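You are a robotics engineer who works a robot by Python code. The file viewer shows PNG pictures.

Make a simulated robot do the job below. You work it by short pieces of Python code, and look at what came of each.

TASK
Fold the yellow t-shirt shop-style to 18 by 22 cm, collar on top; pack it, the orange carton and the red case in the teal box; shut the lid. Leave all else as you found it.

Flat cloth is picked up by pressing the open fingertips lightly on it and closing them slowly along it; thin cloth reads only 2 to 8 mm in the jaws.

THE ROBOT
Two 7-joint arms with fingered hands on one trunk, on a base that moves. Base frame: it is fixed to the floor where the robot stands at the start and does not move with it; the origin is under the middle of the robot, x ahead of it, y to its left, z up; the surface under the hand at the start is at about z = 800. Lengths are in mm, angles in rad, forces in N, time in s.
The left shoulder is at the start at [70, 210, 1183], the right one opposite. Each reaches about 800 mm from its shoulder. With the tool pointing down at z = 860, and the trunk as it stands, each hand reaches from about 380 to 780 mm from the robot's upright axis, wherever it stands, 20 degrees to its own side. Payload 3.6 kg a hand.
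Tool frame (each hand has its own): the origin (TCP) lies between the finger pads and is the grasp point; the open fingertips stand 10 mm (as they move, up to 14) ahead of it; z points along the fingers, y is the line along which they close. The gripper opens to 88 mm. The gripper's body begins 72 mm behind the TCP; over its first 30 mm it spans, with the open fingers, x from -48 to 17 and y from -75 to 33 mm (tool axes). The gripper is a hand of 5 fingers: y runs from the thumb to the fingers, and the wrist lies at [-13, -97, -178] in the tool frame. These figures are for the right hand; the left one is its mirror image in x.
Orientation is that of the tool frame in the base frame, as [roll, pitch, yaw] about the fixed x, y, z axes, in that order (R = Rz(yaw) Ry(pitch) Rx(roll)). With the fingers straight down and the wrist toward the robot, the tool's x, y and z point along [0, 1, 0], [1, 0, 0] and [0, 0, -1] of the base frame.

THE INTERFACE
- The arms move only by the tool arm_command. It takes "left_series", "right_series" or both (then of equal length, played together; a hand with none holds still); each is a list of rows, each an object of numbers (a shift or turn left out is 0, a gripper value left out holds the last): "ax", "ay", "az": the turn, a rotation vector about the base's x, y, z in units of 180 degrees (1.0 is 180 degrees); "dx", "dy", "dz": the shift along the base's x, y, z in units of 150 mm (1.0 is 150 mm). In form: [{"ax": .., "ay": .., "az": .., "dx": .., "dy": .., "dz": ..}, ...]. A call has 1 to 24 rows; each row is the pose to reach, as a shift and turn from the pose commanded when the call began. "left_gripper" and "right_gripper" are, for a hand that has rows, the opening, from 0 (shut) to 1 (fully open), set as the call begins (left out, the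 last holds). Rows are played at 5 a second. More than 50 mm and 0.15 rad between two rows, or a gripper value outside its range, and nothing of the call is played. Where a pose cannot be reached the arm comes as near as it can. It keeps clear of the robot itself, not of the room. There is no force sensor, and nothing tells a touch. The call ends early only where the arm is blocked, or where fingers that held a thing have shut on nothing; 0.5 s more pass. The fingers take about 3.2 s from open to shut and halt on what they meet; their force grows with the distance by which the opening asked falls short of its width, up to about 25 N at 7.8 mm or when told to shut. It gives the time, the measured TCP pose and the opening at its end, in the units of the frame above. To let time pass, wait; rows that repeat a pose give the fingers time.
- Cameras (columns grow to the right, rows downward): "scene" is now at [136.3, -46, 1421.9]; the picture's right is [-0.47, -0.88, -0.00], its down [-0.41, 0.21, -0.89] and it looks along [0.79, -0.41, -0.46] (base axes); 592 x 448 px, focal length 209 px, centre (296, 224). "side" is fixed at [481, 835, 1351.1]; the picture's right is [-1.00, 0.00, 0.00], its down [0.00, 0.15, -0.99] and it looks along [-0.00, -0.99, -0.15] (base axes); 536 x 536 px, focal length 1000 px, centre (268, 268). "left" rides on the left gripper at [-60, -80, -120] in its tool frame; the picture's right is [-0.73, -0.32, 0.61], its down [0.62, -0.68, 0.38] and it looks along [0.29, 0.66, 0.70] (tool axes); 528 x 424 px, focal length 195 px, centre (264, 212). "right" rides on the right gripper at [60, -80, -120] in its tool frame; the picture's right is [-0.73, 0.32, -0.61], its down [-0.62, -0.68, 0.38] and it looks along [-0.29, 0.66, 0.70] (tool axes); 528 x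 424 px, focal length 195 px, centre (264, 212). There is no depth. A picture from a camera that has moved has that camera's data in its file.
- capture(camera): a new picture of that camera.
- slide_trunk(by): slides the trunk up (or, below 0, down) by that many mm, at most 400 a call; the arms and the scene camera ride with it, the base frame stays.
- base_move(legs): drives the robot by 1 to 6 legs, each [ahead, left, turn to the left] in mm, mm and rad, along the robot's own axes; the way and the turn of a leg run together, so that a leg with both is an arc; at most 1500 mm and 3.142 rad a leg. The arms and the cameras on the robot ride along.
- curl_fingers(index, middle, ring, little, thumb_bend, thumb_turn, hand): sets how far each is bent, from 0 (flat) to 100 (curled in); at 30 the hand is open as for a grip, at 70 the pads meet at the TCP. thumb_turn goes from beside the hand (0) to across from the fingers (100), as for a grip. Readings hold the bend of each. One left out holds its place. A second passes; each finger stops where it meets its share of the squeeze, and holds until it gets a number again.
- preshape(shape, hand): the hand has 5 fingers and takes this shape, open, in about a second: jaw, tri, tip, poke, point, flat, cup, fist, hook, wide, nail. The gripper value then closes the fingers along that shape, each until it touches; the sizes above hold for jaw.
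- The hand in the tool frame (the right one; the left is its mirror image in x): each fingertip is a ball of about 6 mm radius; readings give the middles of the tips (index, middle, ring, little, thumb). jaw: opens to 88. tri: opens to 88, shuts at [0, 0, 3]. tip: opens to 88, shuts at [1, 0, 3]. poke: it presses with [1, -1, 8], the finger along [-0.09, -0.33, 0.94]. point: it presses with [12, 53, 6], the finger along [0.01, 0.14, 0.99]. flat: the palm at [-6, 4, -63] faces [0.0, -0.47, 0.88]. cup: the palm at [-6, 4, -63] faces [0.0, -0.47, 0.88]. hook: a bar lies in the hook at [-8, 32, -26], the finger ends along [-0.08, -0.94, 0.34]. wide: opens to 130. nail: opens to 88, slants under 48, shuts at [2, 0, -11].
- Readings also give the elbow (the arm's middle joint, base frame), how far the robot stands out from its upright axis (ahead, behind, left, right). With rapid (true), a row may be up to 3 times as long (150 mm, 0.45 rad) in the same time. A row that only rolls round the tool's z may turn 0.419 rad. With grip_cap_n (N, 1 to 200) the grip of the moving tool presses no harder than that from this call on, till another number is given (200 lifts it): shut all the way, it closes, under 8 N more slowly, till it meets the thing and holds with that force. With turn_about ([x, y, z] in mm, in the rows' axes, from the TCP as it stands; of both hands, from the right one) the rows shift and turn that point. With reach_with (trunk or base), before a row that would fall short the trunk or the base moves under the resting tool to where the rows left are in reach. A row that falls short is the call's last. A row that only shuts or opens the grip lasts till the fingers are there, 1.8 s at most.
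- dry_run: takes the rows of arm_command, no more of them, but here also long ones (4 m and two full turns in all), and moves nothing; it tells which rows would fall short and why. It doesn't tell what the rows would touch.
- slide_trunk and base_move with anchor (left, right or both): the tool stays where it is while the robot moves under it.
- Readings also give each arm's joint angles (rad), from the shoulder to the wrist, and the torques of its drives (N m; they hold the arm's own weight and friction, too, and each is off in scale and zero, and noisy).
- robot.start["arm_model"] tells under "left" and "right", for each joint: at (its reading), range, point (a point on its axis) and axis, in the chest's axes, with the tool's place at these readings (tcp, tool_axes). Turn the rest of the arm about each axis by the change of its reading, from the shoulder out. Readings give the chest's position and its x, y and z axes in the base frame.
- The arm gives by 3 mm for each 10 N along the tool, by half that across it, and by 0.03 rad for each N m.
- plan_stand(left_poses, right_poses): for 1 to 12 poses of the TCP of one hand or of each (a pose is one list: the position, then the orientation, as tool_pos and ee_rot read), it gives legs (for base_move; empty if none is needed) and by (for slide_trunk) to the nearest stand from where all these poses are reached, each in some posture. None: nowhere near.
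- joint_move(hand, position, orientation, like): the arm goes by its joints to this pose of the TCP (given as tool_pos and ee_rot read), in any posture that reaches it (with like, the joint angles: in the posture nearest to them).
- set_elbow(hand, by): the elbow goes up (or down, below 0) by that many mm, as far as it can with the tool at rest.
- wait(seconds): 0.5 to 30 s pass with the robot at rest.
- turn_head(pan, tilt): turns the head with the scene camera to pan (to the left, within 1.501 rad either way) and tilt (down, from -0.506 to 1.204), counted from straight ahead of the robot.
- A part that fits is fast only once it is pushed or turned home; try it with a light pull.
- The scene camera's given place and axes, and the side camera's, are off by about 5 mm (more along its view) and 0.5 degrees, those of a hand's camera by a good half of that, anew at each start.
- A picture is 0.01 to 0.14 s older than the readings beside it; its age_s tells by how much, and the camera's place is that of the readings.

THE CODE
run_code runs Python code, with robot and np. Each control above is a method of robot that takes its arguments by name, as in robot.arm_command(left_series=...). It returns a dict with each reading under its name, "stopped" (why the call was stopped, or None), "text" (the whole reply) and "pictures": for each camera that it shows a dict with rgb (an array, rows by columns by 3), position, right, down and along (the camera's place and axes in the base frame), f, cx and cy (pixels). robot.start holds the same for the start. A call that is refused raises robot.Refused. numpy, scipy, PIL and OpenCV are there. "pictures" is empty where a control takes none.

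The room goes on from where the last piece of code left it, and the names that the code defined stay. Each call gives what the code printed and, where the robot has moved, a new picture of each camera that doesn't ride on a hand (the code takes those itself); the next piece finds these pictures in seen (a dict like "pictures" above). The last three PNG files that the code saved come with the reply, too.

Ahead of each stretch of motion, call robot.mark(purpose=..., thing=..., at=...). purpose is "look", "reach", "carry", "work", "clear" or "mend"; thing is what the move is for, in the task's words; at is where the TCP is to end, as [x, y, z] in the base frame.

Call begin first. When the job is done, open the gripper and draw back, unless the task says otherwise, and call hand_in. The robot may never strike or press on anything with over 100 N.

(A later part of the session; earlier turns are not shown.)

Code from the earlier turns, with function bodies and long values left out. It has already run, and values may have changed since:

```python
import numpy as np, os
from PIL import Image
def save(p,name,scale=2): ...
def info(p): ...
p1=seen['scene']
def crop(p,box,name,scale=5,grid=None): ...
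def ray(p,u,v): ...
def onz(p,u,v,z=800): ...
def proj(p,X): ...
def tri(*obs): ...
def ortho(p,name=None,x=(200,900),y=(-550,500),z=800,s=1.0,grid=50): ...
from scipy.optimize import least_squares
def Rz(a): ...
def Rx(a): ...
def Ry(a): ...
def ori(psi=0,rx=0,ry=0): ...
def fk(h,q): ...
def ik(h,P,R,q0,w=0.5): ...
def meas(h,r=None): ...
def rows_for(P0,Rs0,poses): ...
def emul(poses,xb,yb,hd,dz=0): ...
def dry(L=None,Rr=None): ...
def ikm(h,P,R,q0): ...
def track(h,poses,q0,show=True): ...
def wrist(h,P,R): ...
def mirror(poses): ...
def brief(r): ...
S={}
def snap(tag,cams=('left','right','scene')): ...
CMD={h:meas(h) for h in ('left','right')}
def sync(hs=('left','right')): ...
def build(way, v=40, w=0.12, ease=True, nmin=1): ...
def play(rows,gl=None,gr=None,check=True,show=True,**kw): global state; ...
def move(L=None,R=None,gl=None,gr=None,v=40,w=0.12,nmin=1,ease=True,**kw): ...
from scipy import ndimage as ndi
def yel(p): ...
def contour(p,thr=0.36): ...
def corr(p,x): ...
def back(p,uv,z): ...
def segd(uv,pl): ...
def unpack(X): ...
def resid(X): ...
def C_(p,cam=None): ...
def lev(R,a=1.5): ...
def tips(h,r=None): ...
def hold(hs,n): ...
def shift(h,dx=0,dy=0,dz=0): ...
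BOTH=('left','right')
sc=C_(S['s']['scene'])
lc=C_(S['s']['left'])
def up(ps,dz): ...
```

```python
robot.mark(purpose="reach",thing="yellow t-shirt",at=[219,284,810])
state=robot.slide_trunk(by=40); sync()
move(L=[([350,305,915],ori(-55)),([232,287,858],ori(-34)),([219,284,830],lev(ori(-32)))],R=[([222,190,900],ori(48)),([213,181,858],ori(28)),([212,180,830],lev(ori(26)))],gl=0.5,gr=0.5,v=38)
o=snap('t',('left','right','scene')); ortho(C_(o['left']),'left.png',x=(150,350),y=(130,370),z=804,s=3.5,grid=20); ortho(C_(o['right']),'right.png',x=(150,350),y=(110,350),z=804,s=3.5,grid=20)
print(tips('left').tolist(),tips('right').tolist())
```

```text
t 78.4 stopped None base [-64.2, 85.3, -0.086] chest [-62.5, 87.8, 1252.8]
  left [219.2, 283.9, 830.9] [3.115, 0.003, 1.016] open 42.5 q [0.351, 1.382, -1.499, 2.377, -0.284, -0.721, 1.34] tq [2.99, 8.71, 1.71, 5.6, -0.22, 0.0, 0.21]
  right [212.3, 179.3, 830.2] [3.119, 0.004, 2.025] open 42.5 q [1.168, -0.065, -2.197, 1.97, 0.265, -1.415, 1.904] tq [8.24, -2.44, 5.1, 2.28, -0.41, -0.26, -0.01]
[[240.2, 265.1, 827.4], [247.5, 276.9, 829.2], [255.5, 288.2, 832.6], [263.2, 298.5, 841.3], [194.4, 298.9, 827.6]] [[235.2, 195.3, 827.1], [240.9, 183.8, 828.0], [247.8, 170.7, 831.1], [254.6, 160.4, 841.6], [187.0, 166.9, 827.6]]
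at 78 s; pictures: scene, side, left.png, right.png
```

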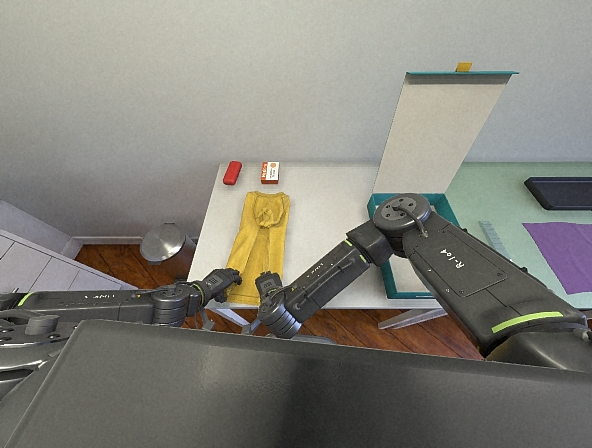

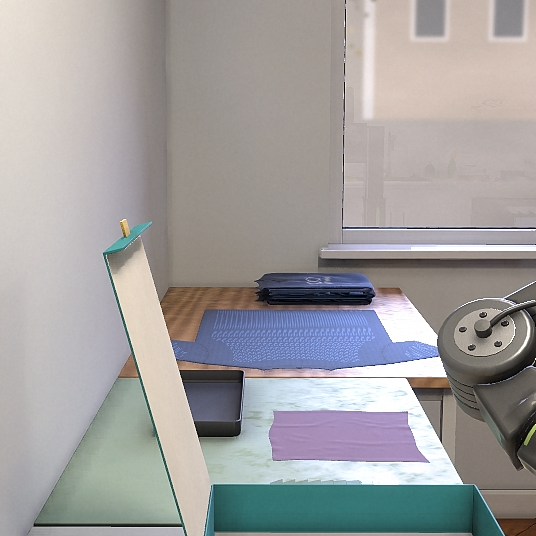

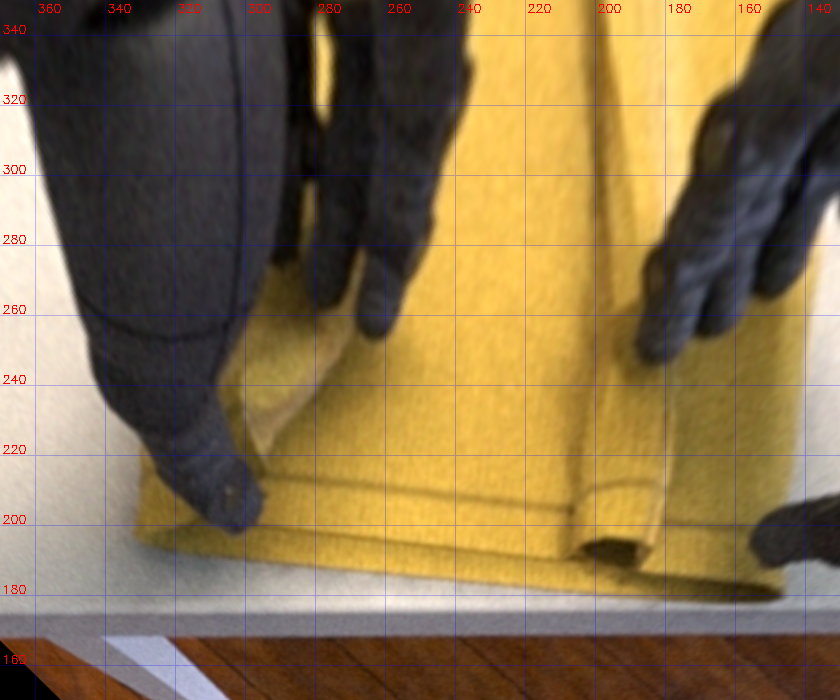

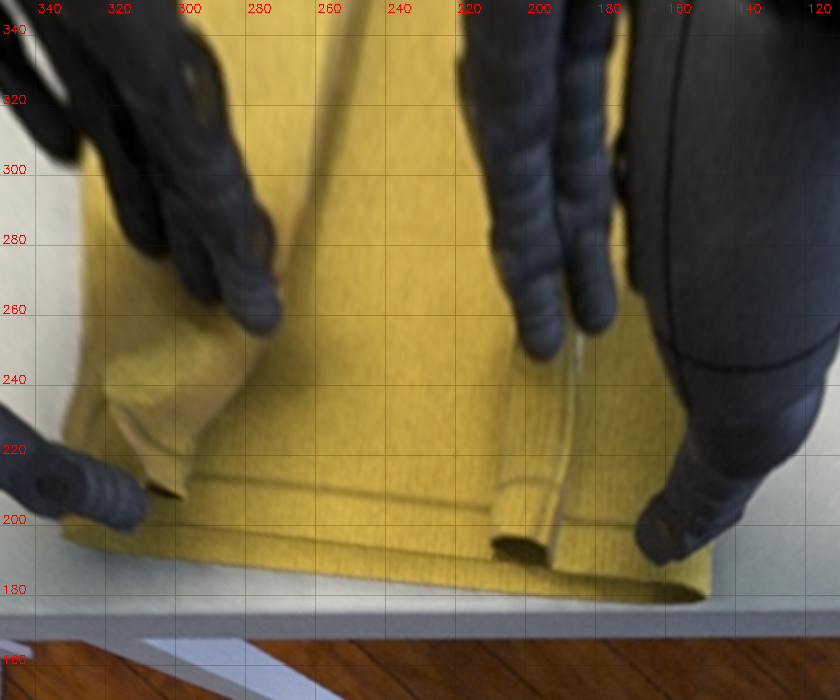

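```python
robot.mark(purpose="reach",thing="yellow t-shirt",at=[227,284,809])
move(L=[([227,284,822],lev(ori(-32))),([227,284,809],lev(ori(-32)))],R=[([216,180,822],lev(ori(28))),([216,180,810],lev(ori(28)))],v=12)
play({'left':[shift('left',dx=min(i,6)*2.5,dy=-min(i,6)*0.3,dz=-0.5) for i in range(1,10)],'right':[shift('right',dx=min(i,6)*2.5,dy=min(i,6)*0.3,dz=-0.5) for i in range(1,10)]},gl=0,gr=0)
o=snap('u',('left','right','scene')); crop(o['left'],(200,170,420,370),'left.png',4); crop(o['right'],(110,170,330,370),'right.png',4); ortho(C_(o['scene']),'a.png',x=(150,700),y=(50,400),z=808,s=2,grid=25)
```

```text
t 79.6 stopped None base [-64.2, 85.3, -0.086] chest [-63.4, 87.2, 1254.1]
  left [227.9, 283.3, 811.9] [3.112, 0.002, 1.014] open 42.9 q [0.346, 1.328, -1.494, 2.293, -0.295, -0.689, 1.347] tq [1.06, 7.89, 0.22, 3.17, 0.17, 0.16, 0.25]
  right [215.6, 179.7, 812.9] [3.122, 0.003, 2.058] open 42.9 q [1.08, -0.016, -2.168, 1.913, 0.195, -1.361, 1.799] tq [6.74, -0.83, 3.08, 1.84, 0.07, 0.09, -0.06]
t 82.0 stopped None base [-64.2, 85.3, -0.086] chest [-63.8, 87.3, 1253.8]
  left [242.1, 281.5, 811.8] [3.112, 0.004, 1.012] open 0.0 q [0.382, 1.312, -1.484, 2.269, -0.223, -0.674, 1.304] tq [2.92, 10.15, 0.53, 1.84, 0.12, -0.39, 0.12]
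  right [230.7, 182.4, 813.4] [3.122, 0.003, 2.058] open 1.5 q [1.093, -0.007, -2.145, 1.881, 0.215, -1.319, 1.772] tq [6.31, -0.45, 0.94, 0.68, 0.53, -0.16, -0.09]
at 83 s; pictures: scene, side, left.png, right.png, a.png
```

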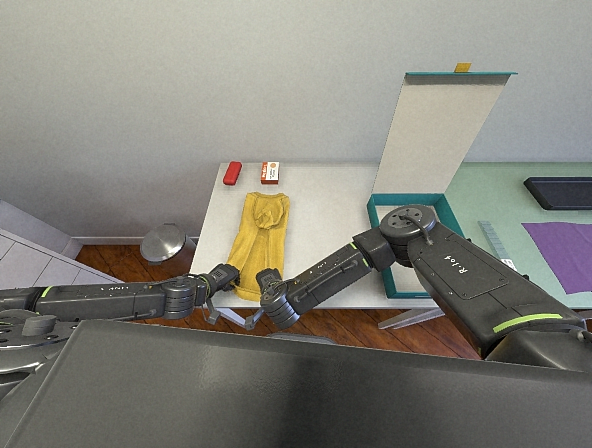

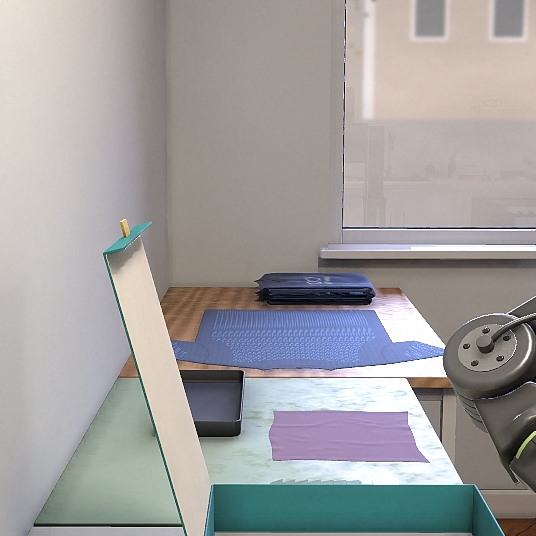

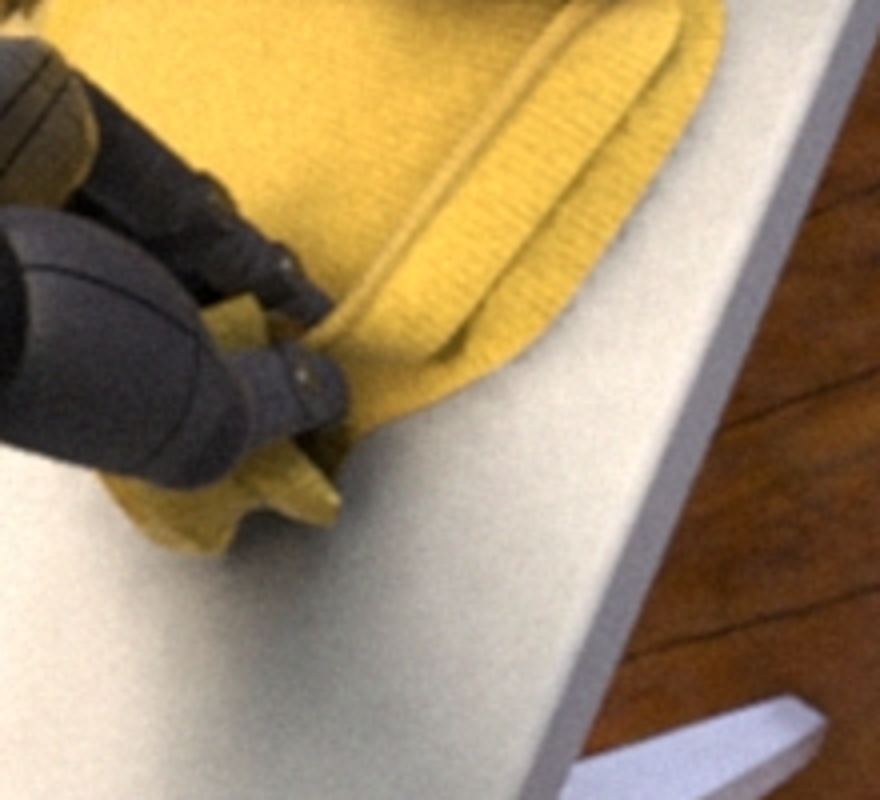

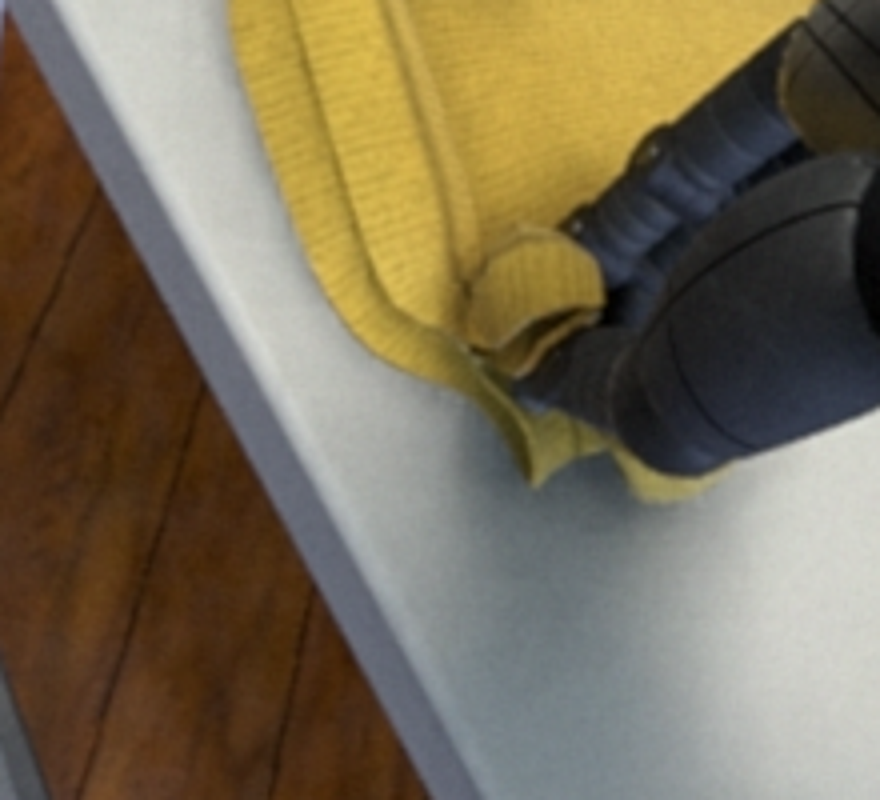

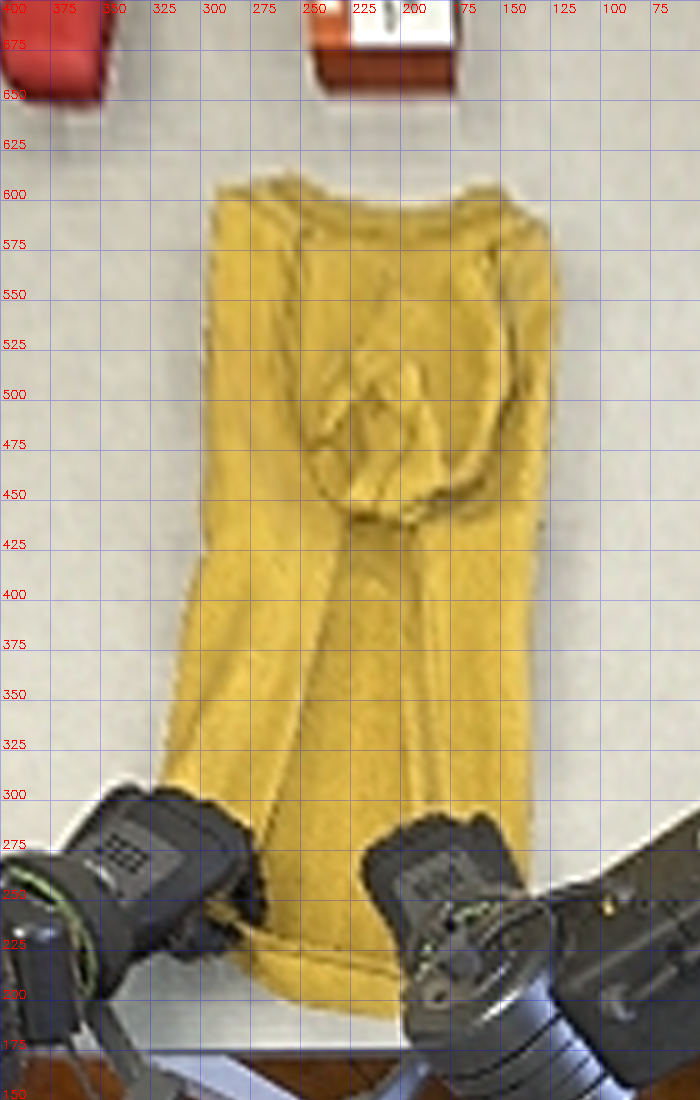

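```python
L=[([252,281,855],ori(-32)),([300,277,910],ori(-31)),([390,268,936],ori(-30,0,4)),([470,259,905],ori(-29,0,8)),([514,255,856],ori(-28,0,10))]
R=[([241,182,856],ori(30)),([290,178,912],ori(30)),([383,169,938],ori(29,0,4)),([466,160,906],ori(28,0,8)),([511,156,856],ori(27,0,10))]
rows=build({'left':L,'right':R},v=28)
t=robot.dry_run(**{h+'_series':rows_for(*CMD[h],rows[h]) for h in rows})['text']; print(t[:400])
if 'every row' in t:
    robot.mark(purpose="work",thing="yellow t-shirt",at=[514,255,856])
    play(rows)
    o=snap('v',('left','right','scene')); save(o['left'],'left.png'); save(o['right'],'right.png'); ortho(C_(o['scene']),'a.png',x=(250,700),y=(50,400),z=812,s=2,grid=25)
```

```text
every row is in reach
left fingertips at the last pose, as now bent (base frame): [[515.0, 249.0, 852.0], [523.0, 262.0, 852.0], [524.0, 276.0, 854.0], [532.0, 286.0, 863.0], [505.0, 260.0, 855.0]]
right fingertips at the last pose, as now bent (base frame): [[511.0, 162.0, 853.0], [516.0, 150.0, 852.0], [522.0, 134.0, 853.0], [529.0, 124.0, 863.0], [500.0, 151.0, 855.0]]
t 86.3 stopped None base [-64.2, 85.3, -0.086] chest [-60.4, 87.4, 1253.1]
  left [514.8, 255.4, 856.5] [-2.986, 0.086, 1.089] open 0.0 q [0.984, 0.815, -1.344, 1.447, 1.147, -0.82, 0.286] tq [13.65, 3.82, 5.9, 2.19, -0.12, 0.3, 0.24]
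  right [511.6, 156.0, 856.3] [-2.982, -0.079, 2.036] open 0.0 q [1.229, -0.072, -1.751, 0.892, 1.173, -0.78, 0.609] tq [13.59, -1.79, 4.94, 0.32, -0.17, 0.33, 0.04]
at 86 s; pictures: scene, side, left.png, right.png, a.png
```

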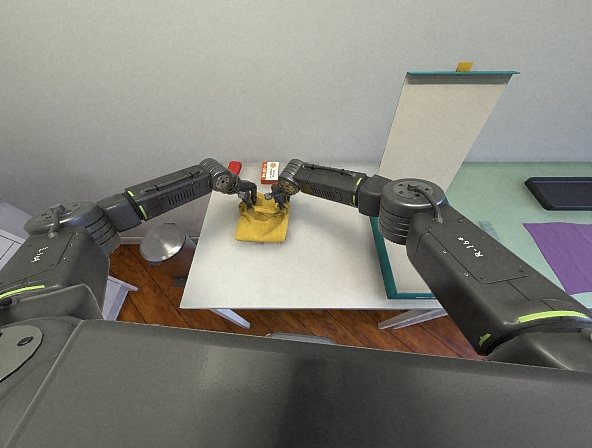

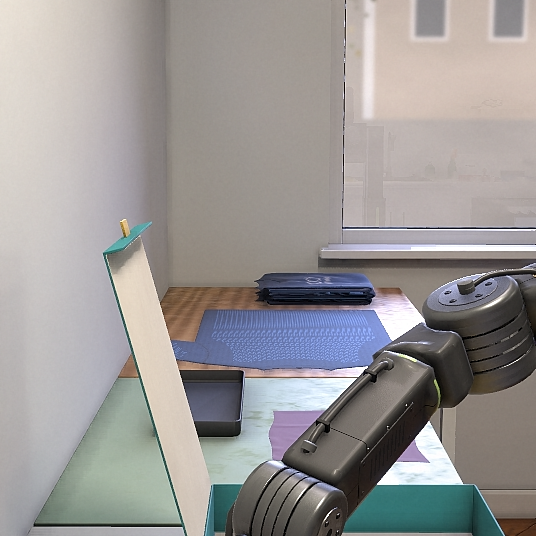

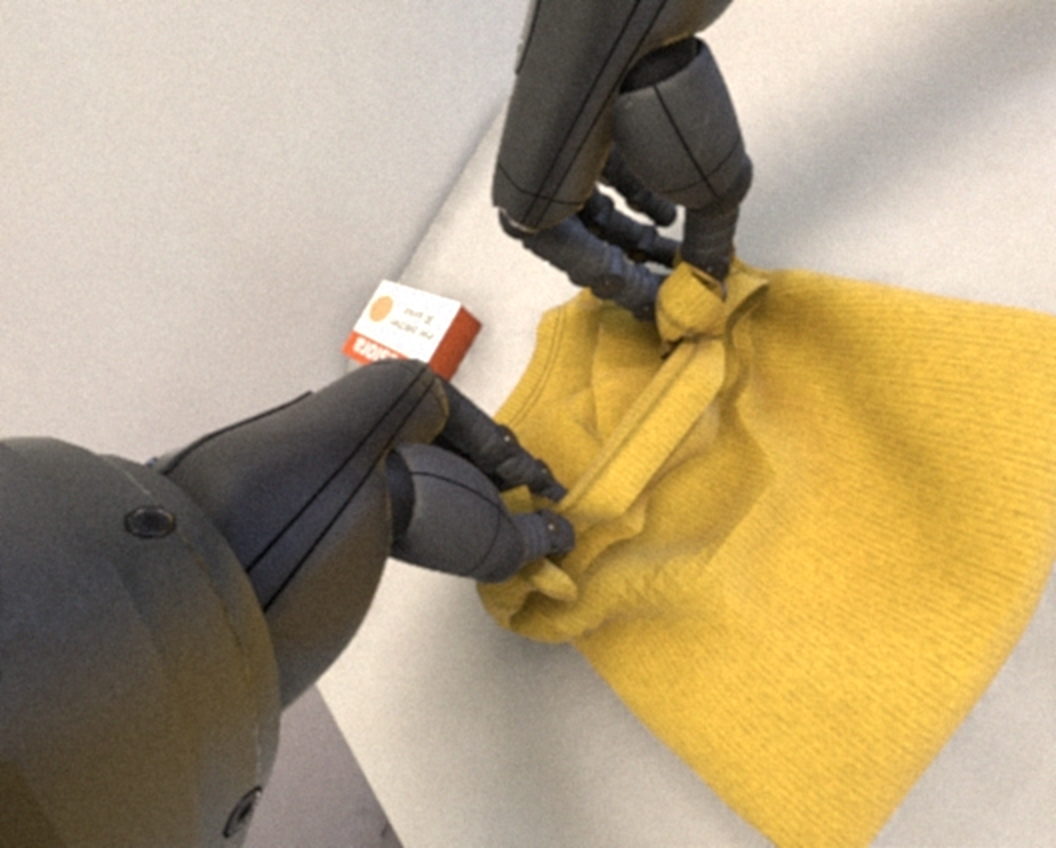

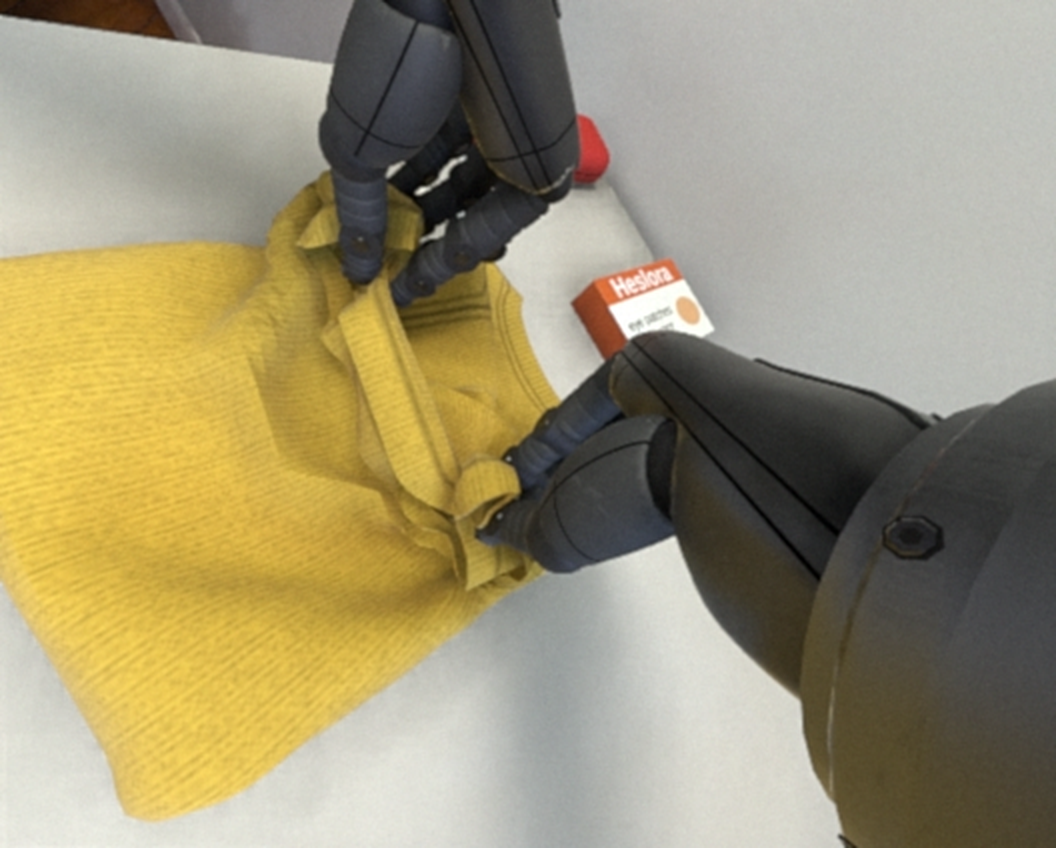

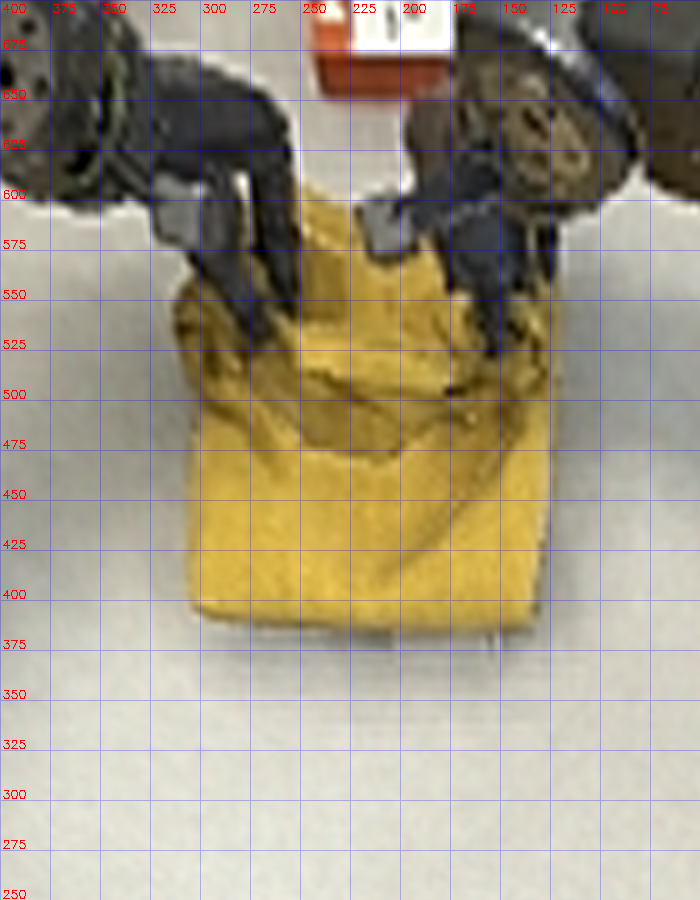

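```python
robot.mark(purpose="work",thing="yellow t-shirt",at=[522,254,836])
move(L=[([522,254,836],ori(-28,0,8))],R=[([519,155,836],ori(27,0,8))],v=10,show=False)
robot.mark(purpose="clear",thing="yellow t-shirt",at=[545,256,900])
play(hold(BOTH,3),gl=0.28,gr=0.28,show=False)
L=[([545,253,834],ori(-28,0,2)),([568,252,838],ori(-28,0,-4)),([560,256,875],ori(-29,0,-3)),([500,264,905],ori(-30))]
R=[([542,154,834],ori(26,0,2)),([565,153,838],ori(25,0,-4)),([557,152,875],ori(25,0,-3)),([496,158,905],ori(26))]
move(L=L,R=R,v=20)
o=snap('w',('left','right','scene')); save(o['left'],'left.png'); save(o['right'],'right.png'); ortho(C_(o['scene']),'a.png',x=(300,700),y=(50,400),z=812,s=2.4,grid=25)
```

```text
t 92.0 stopped None base [-64.2, 85.3, -0.086] chest [-60.8, 87.6, 1253.2]
  left [500.5, 264.6, 905.1] [3.142, 0.005, 1.047] open 24.4 q [0.969, 0.983, -1.309, 1.73, 0.951, -0.771, 0.433] tq [12.9, 4.79, 6.3, 3.03, -0.03, 0.27, 0.22]
  right [495.7, 157.5, 905.9] [-3.14, 0.005, 2.023] open 25.2 q [1.227, 0.075, -1.644, 1.297, 0.742, -0.942, 0.935] tq [13.29, -0.99, 6.05, 1.63, -0.24, 0.24, 0.03]
at 92 s; pictures: scene, side, left.png, right.png, a.png
```

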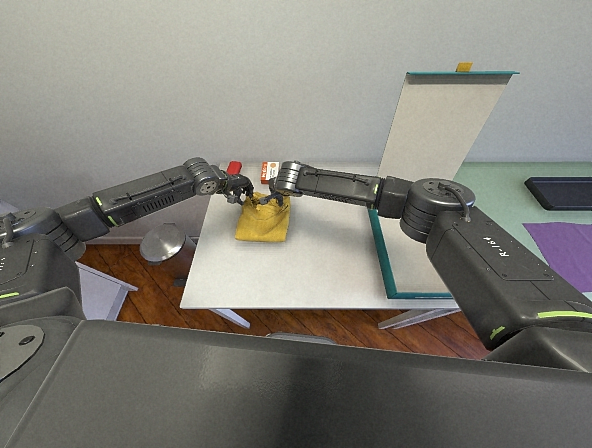

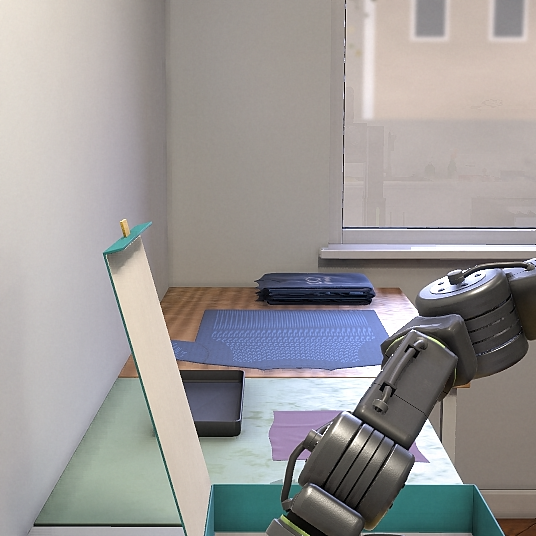

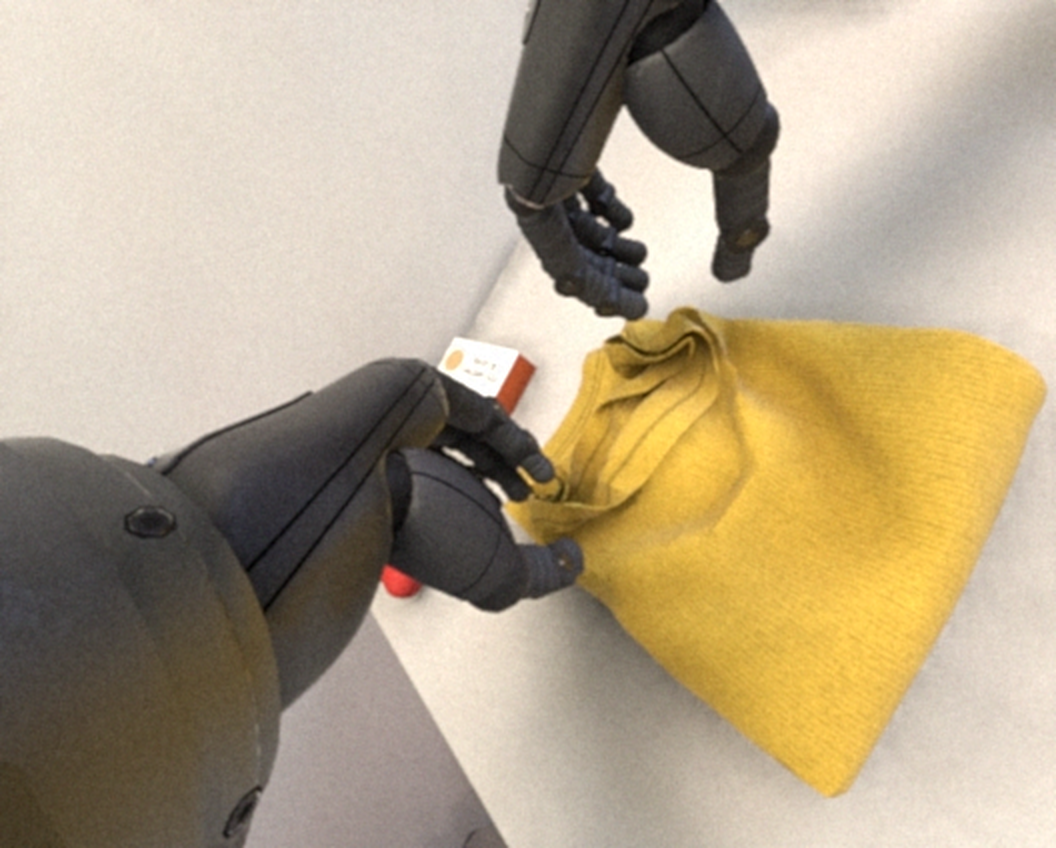

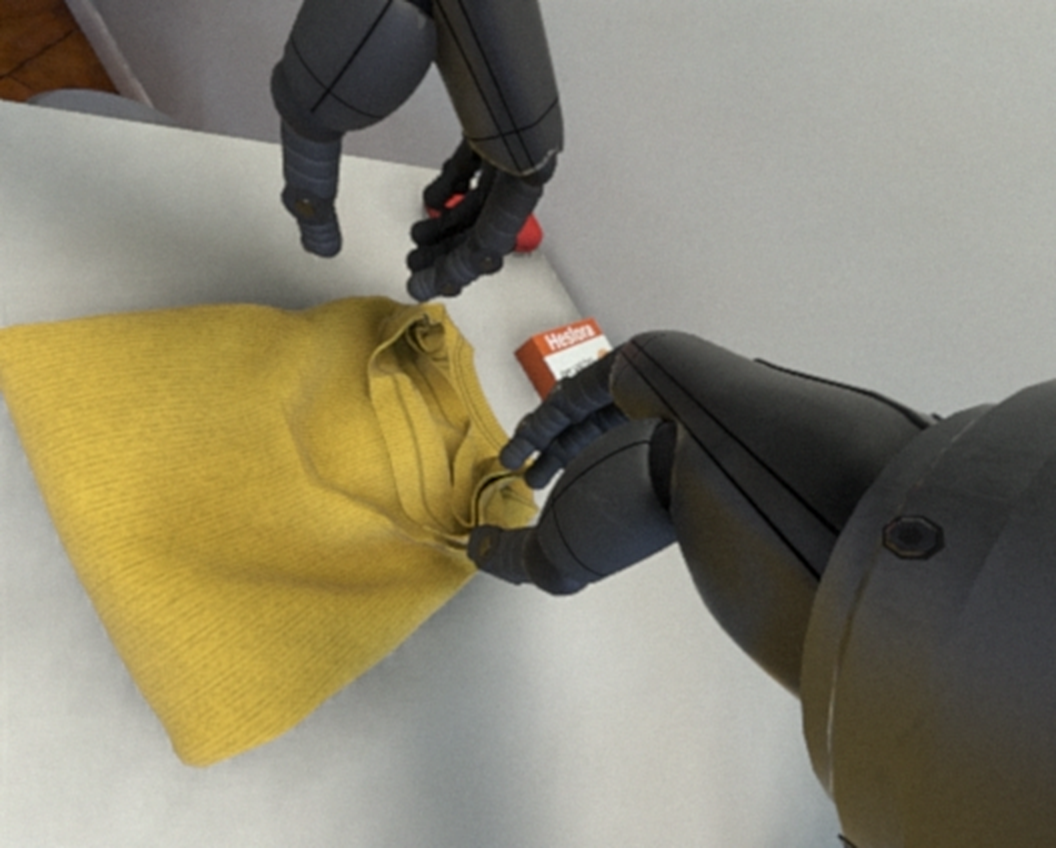

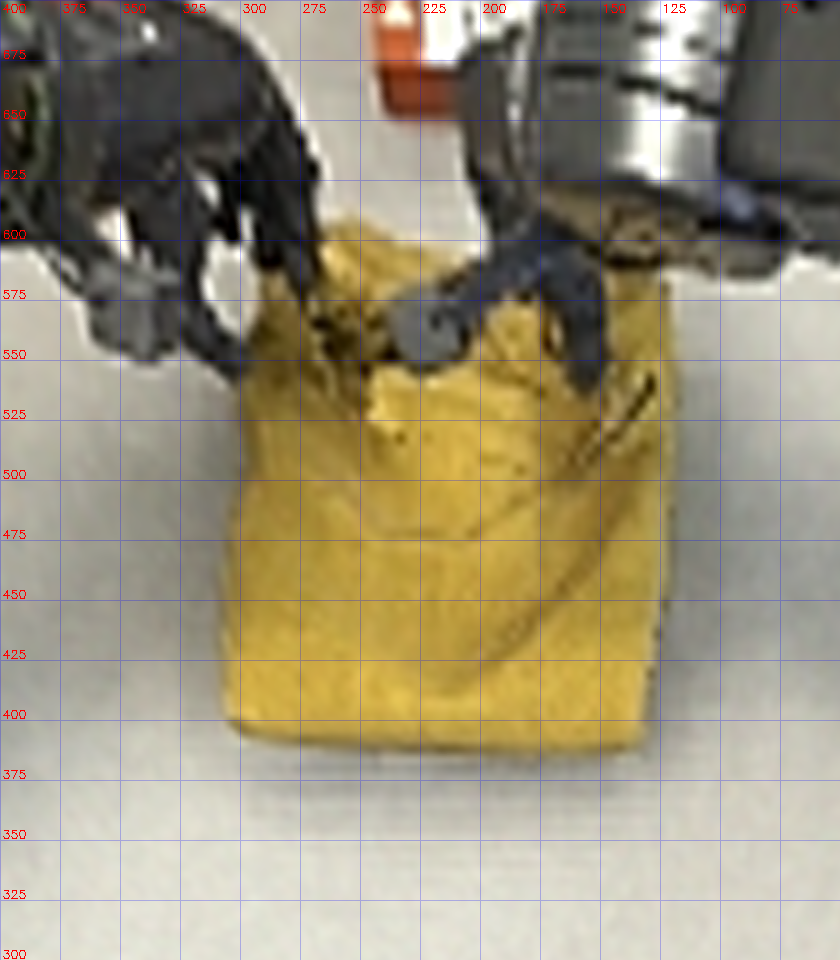

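```python
def tile(items,name,size=480):
    from PIL import ImageDraw
    ims=[]
    for p,b in items:
        sc_=size/(b[2]-b[0]); im=Image.fromarray(np.asarray(p['rgb']).astype(np.uint8)).crop(b).resize((size,size),Image.BICUBIC); d=ImageDraw.Draw(im)
        for u in range((b[0]//10+1)*10,b[2],10): d.line([((u-b[0])*sc_,0),((u-b[0])*sc_,6)],fill=(0,0,255)); d.text(((u-b[0])*sc_-8,8),str(u),fill=(0,0,255))
        for v in range((b[1]//10+1)*10,b[3],10): d.line([(0,(v-b[1])*sc_),(6,(v-b[1])*sc_)],fill=(0,0,255)); d.text((8,(v-b[1])*sc_-5),str(v),fill=(0,0,255))
        ims.append(np.array(im))
    while len(ims)%3: ims.append(np.zeros_like(ims[0]))
    Image.fromarray(np.vstack([np.hstack(ims[i:i+3]) for i in range(0,len(ims),3)])).save(name)
tile([(S['i']['left'],(220,324,320,424)),(S['l']['left'],(155,314,255,414)),(S['v']['right'],(275,110,365,200)),(S['j']['left'],(175,305,265,395)),(S['s']['left'],(135,334,225,424)),(p1,(200,135,280,215))],'a.png')
sc=C_(S['w']['scene']); lc=C_(S['w']['left']); rc=C_(S['w']['right'])
print('hem top',tri((lc,348,154),(rc,236,272)))
print('crease',tri((lc,373,235),(rc,163,238)))
```

```text
hem top (array([499.9, 144.2, 863.4]), [4.8, 4.8])
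crease (array([464.6, 205. , 830.5]), [1.8, 1.8])
at 92 s; pictures: a.png
```

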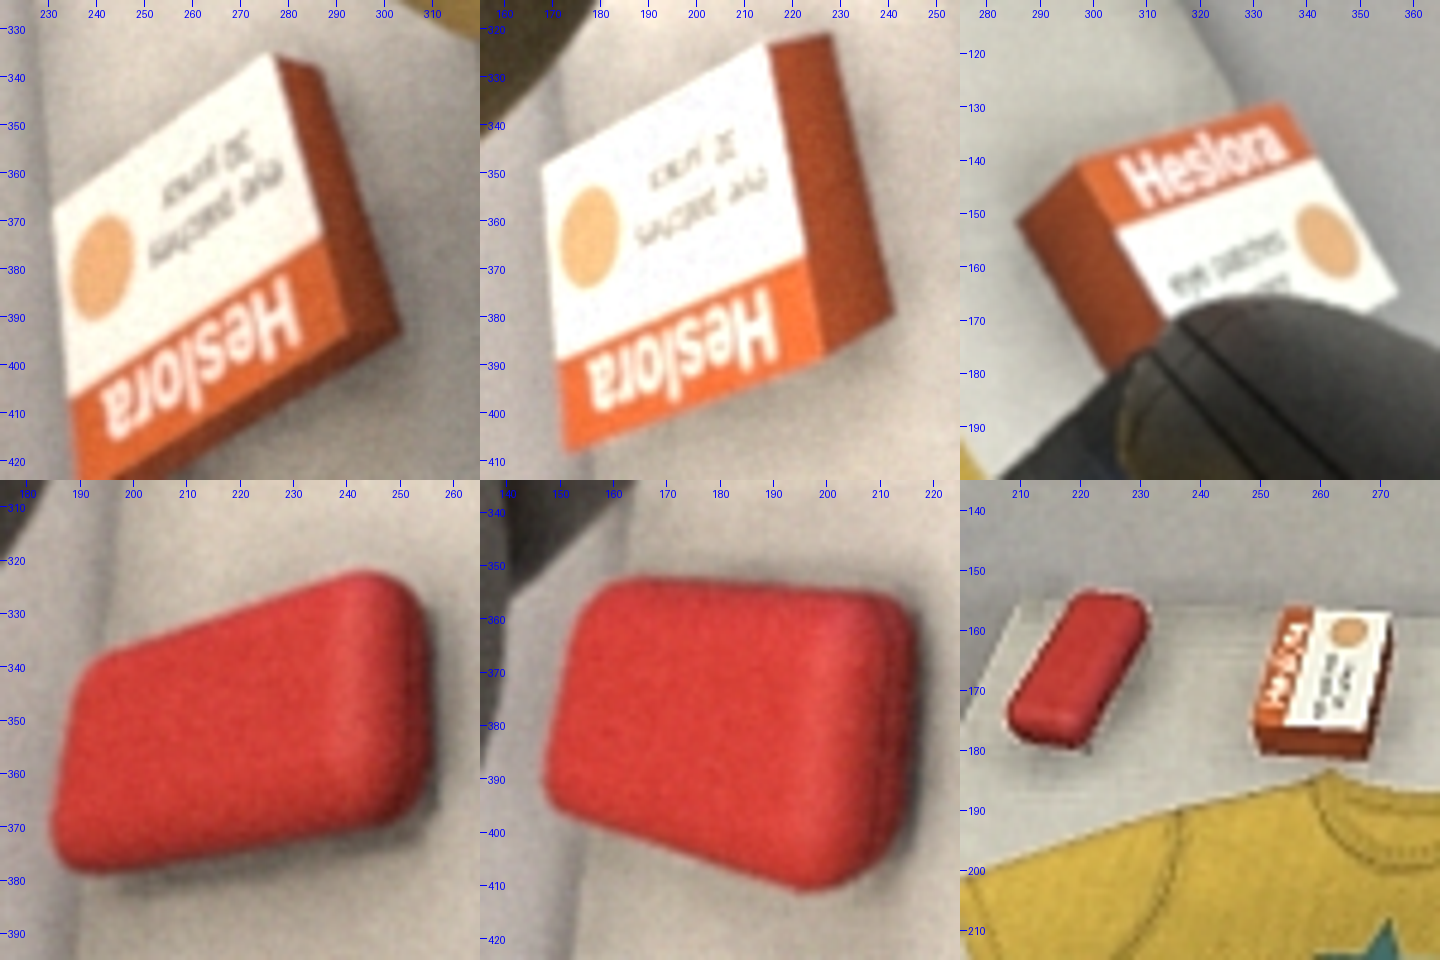

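```python
li=C_(S['i']['left']); ll=C_(S['l']['left']); rv=C_(S['v']['right']); s1=C_(p1)
print('NR top',tri((li,277,335),(ll,214.5,323),(s1,268.5,176.5)))
print('NL top',tri((li,292.5,393.5),(ll,227,388.5),(rv,297.5,139.5),(s1,249.5,175.5)))
print('FR top',tri((li,231,367.5),(ll,167.5,348.5),(rv,357.5,165),(s1,272,157.5)))
print('FL top',tri((ll,172.5,409),(rv,335.5,128.5),(s1,254.5,156)))
print('NL bot',tri((li,304,393),(ll,241.5,379.5),(rv,285.5,151.5)))
print('NR bot',tri((li,286.5,338),(ll,228.5,320.5)))
# case: fit a rounded box to silhouettes
def redmask(p):
    a=np.asarray(p['rgb']).astype(float); return (a[...,0]>1.75*a[...,1])&(a[...,0]>1.6*a[...,2])&(a[...,0]>50)
vs=[C_(S[t_][c_]) for t_,c_ in (('j','left'),('s','left'),('a','scene'),('u','scene'),('h','scene'))]+[s1]
ang=np.linspace(0,2*np.pi,24,endpoint=False); DIR=np.c_[np.cos(ang),np.sin(ang)]
SUP=[]
for p in vs:
    m=redmask(p); lab,n=ndi.label(m); u,v=proj(p,[715,372,815]); k=lab[int(v),int(u)]; yy,xx=np.nonzero(lab==k); SUP.append((np.c_[xx+.5,yy+.5]@DIR.T).max(0)+0.35)
sp=np.random.RandomState(0).randn(400,3); sp/=np.linalg.norm(sp,axis=1)[:,None]
def casepts(x):
    cx,cy,a,Lh,Wh,H,r=x
    P=np.sign(sp)*[Lh-r,Wh-r,H/2-r]+sp*r
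    return P@Rz(a).T+[cx,cy,799+H/2]
s_=least_squares(lambda x:np.concatenate([(proj(p,casepts(x))@DIR.T).max(0)-su for p,su in zip(vs,SUP)]),[715,372,-4,62,26,28,10],loss='soft_l1')
CASE=s_.x; print('case',CASE.round(1),np.abs(s_.fun).mean())
```

```text
NR top (array([666.8, 170.2, 819. ]), [1.6, 1.4, 1.4])
NL top (array([663.7, 241.4, 823.4]), [0.7, 1.0, 2.5, 2.9])
FR top (array([766.8, 172.2, 825.1]), [0.5, 0.8, 1.0, 1.6])
FL top (array([769. , 242.7, 824.1]), [0.6, 1.4, 1.4])
NL bot (array([661.5, 241.7, 799.4]), [0.1, 0.2, 0.1])
NR bot (array([663. , 172.6, 797.4]), [0.4, 0.4])
case [711.7 367.1  -6.9  60.7  25.   28.5  10.5] 0.22603018948953313
at 92 s; pictures: none, as the robot has not moved
```

```python
ims=[]
for t_,c_ in (('k','right'),('o','right'),('f','right'),('a','right'),('u','left'),('t','left'),('h','left'),('f','left')):
    ortho(C_(S[t_][c_]),'tmp.png',x=(-900,400),y=(-1000,600),z=0,s=0.25,grid=200); ims.append(np.array(Image.open('tmp.png')))
Image.fromarray(np.vstack([np.hstack(ims[:4]),np.hstack(ims[4:])])).save('a.png'); os.remove('tmp.png')
save(S['u']['left'],'left.png'); save(S['u']['right'],'right.png')
```

```text
at 92 s; pictures: a.png, left.png, right.png
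```

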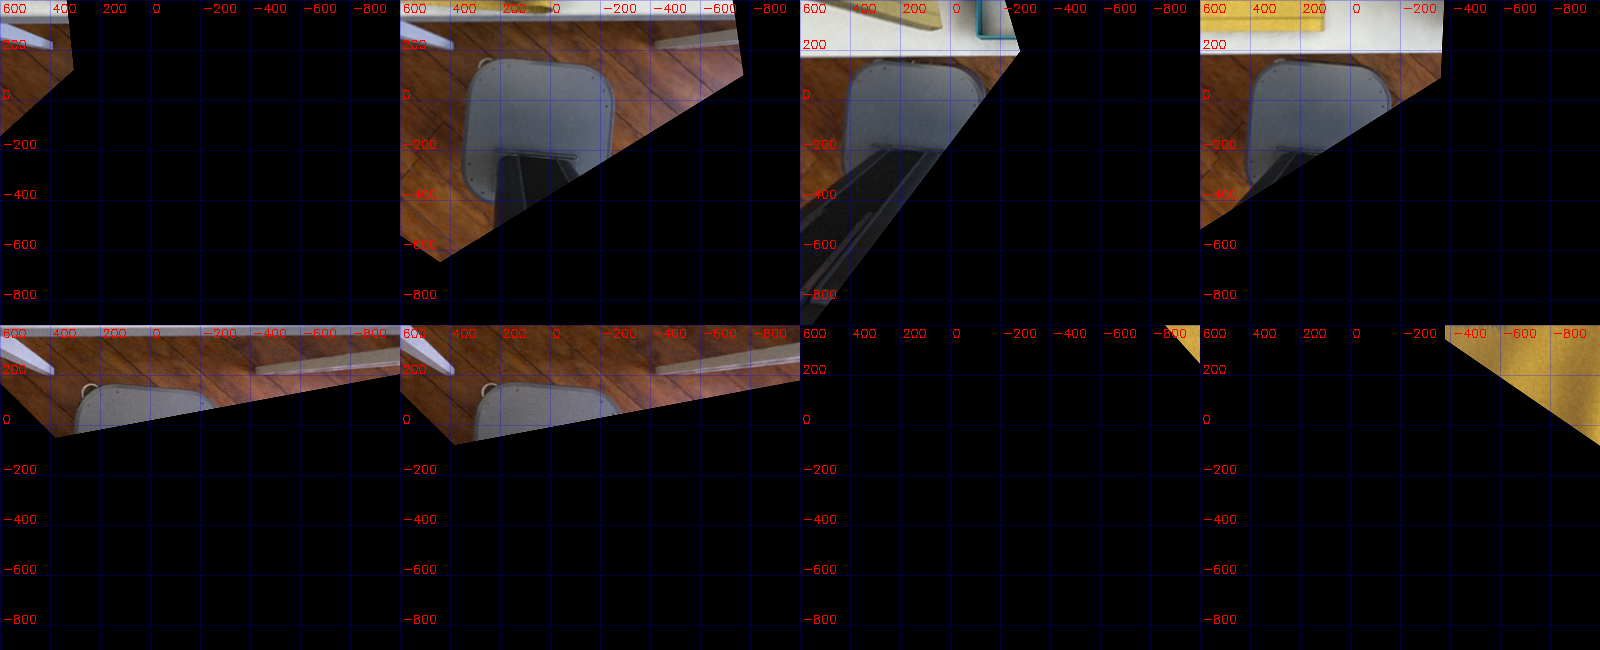

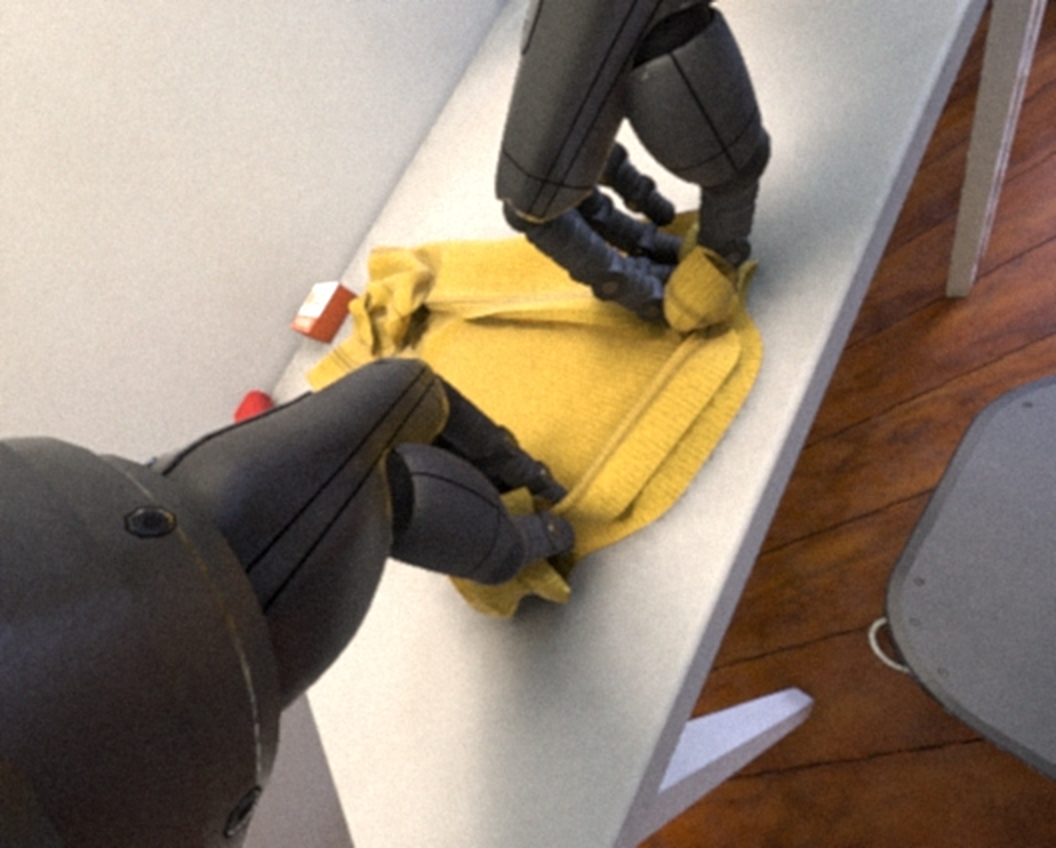

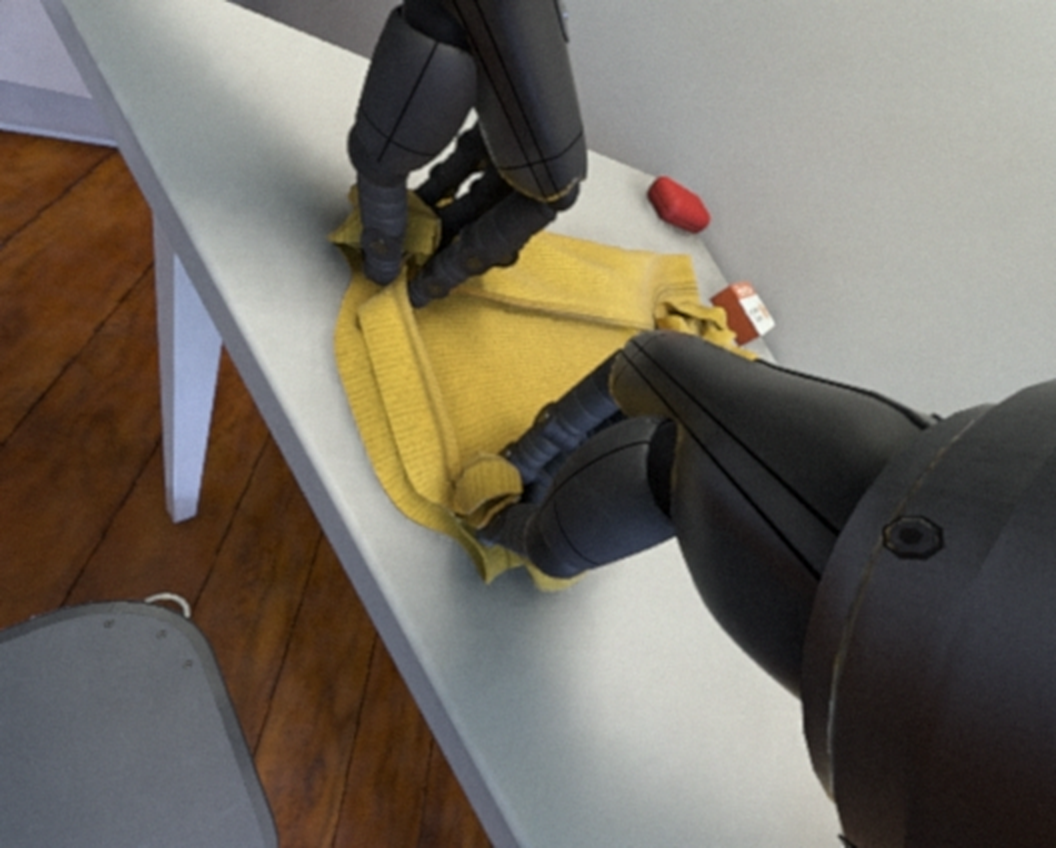

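```python
robot.mark(purpose="look",thing="teal box",at=CMD['right'][0].tolist())
state=robot.turn_head(pan=-1.45,tilt=0.8)
o=snap('x',('scene',)); save(o['scene'],'scene.png'); ortho(C_(o['scene']),'a.png',x=(-900,500),y=(-1400,200),z=0,s=0.5,grid=200)
for a,dy in ((15,65),(19,62),(24,58)):
    Ls=[([440,219+dy,900],ori(-2-a)),([402,219+dy,808],lev(ori(-2-a),7)),([410,219+dy,1090],ori(-2-a))]
    Rs=[([434,219-dy,900],ori(-2+a)),([396,219-dy,808],lev(ori(-2+a),7)),([404,219-dy,1090],ori(-2+a))]
    print(a,dy,dry(Ls,Rs).split('\nleft fingertips')[0])
```

```text
15 65 every row is in reach
19 62 every row is in reach
24 58 every row is in reach
at 94 s; pictures: scene, side, scene.png, a.png
```

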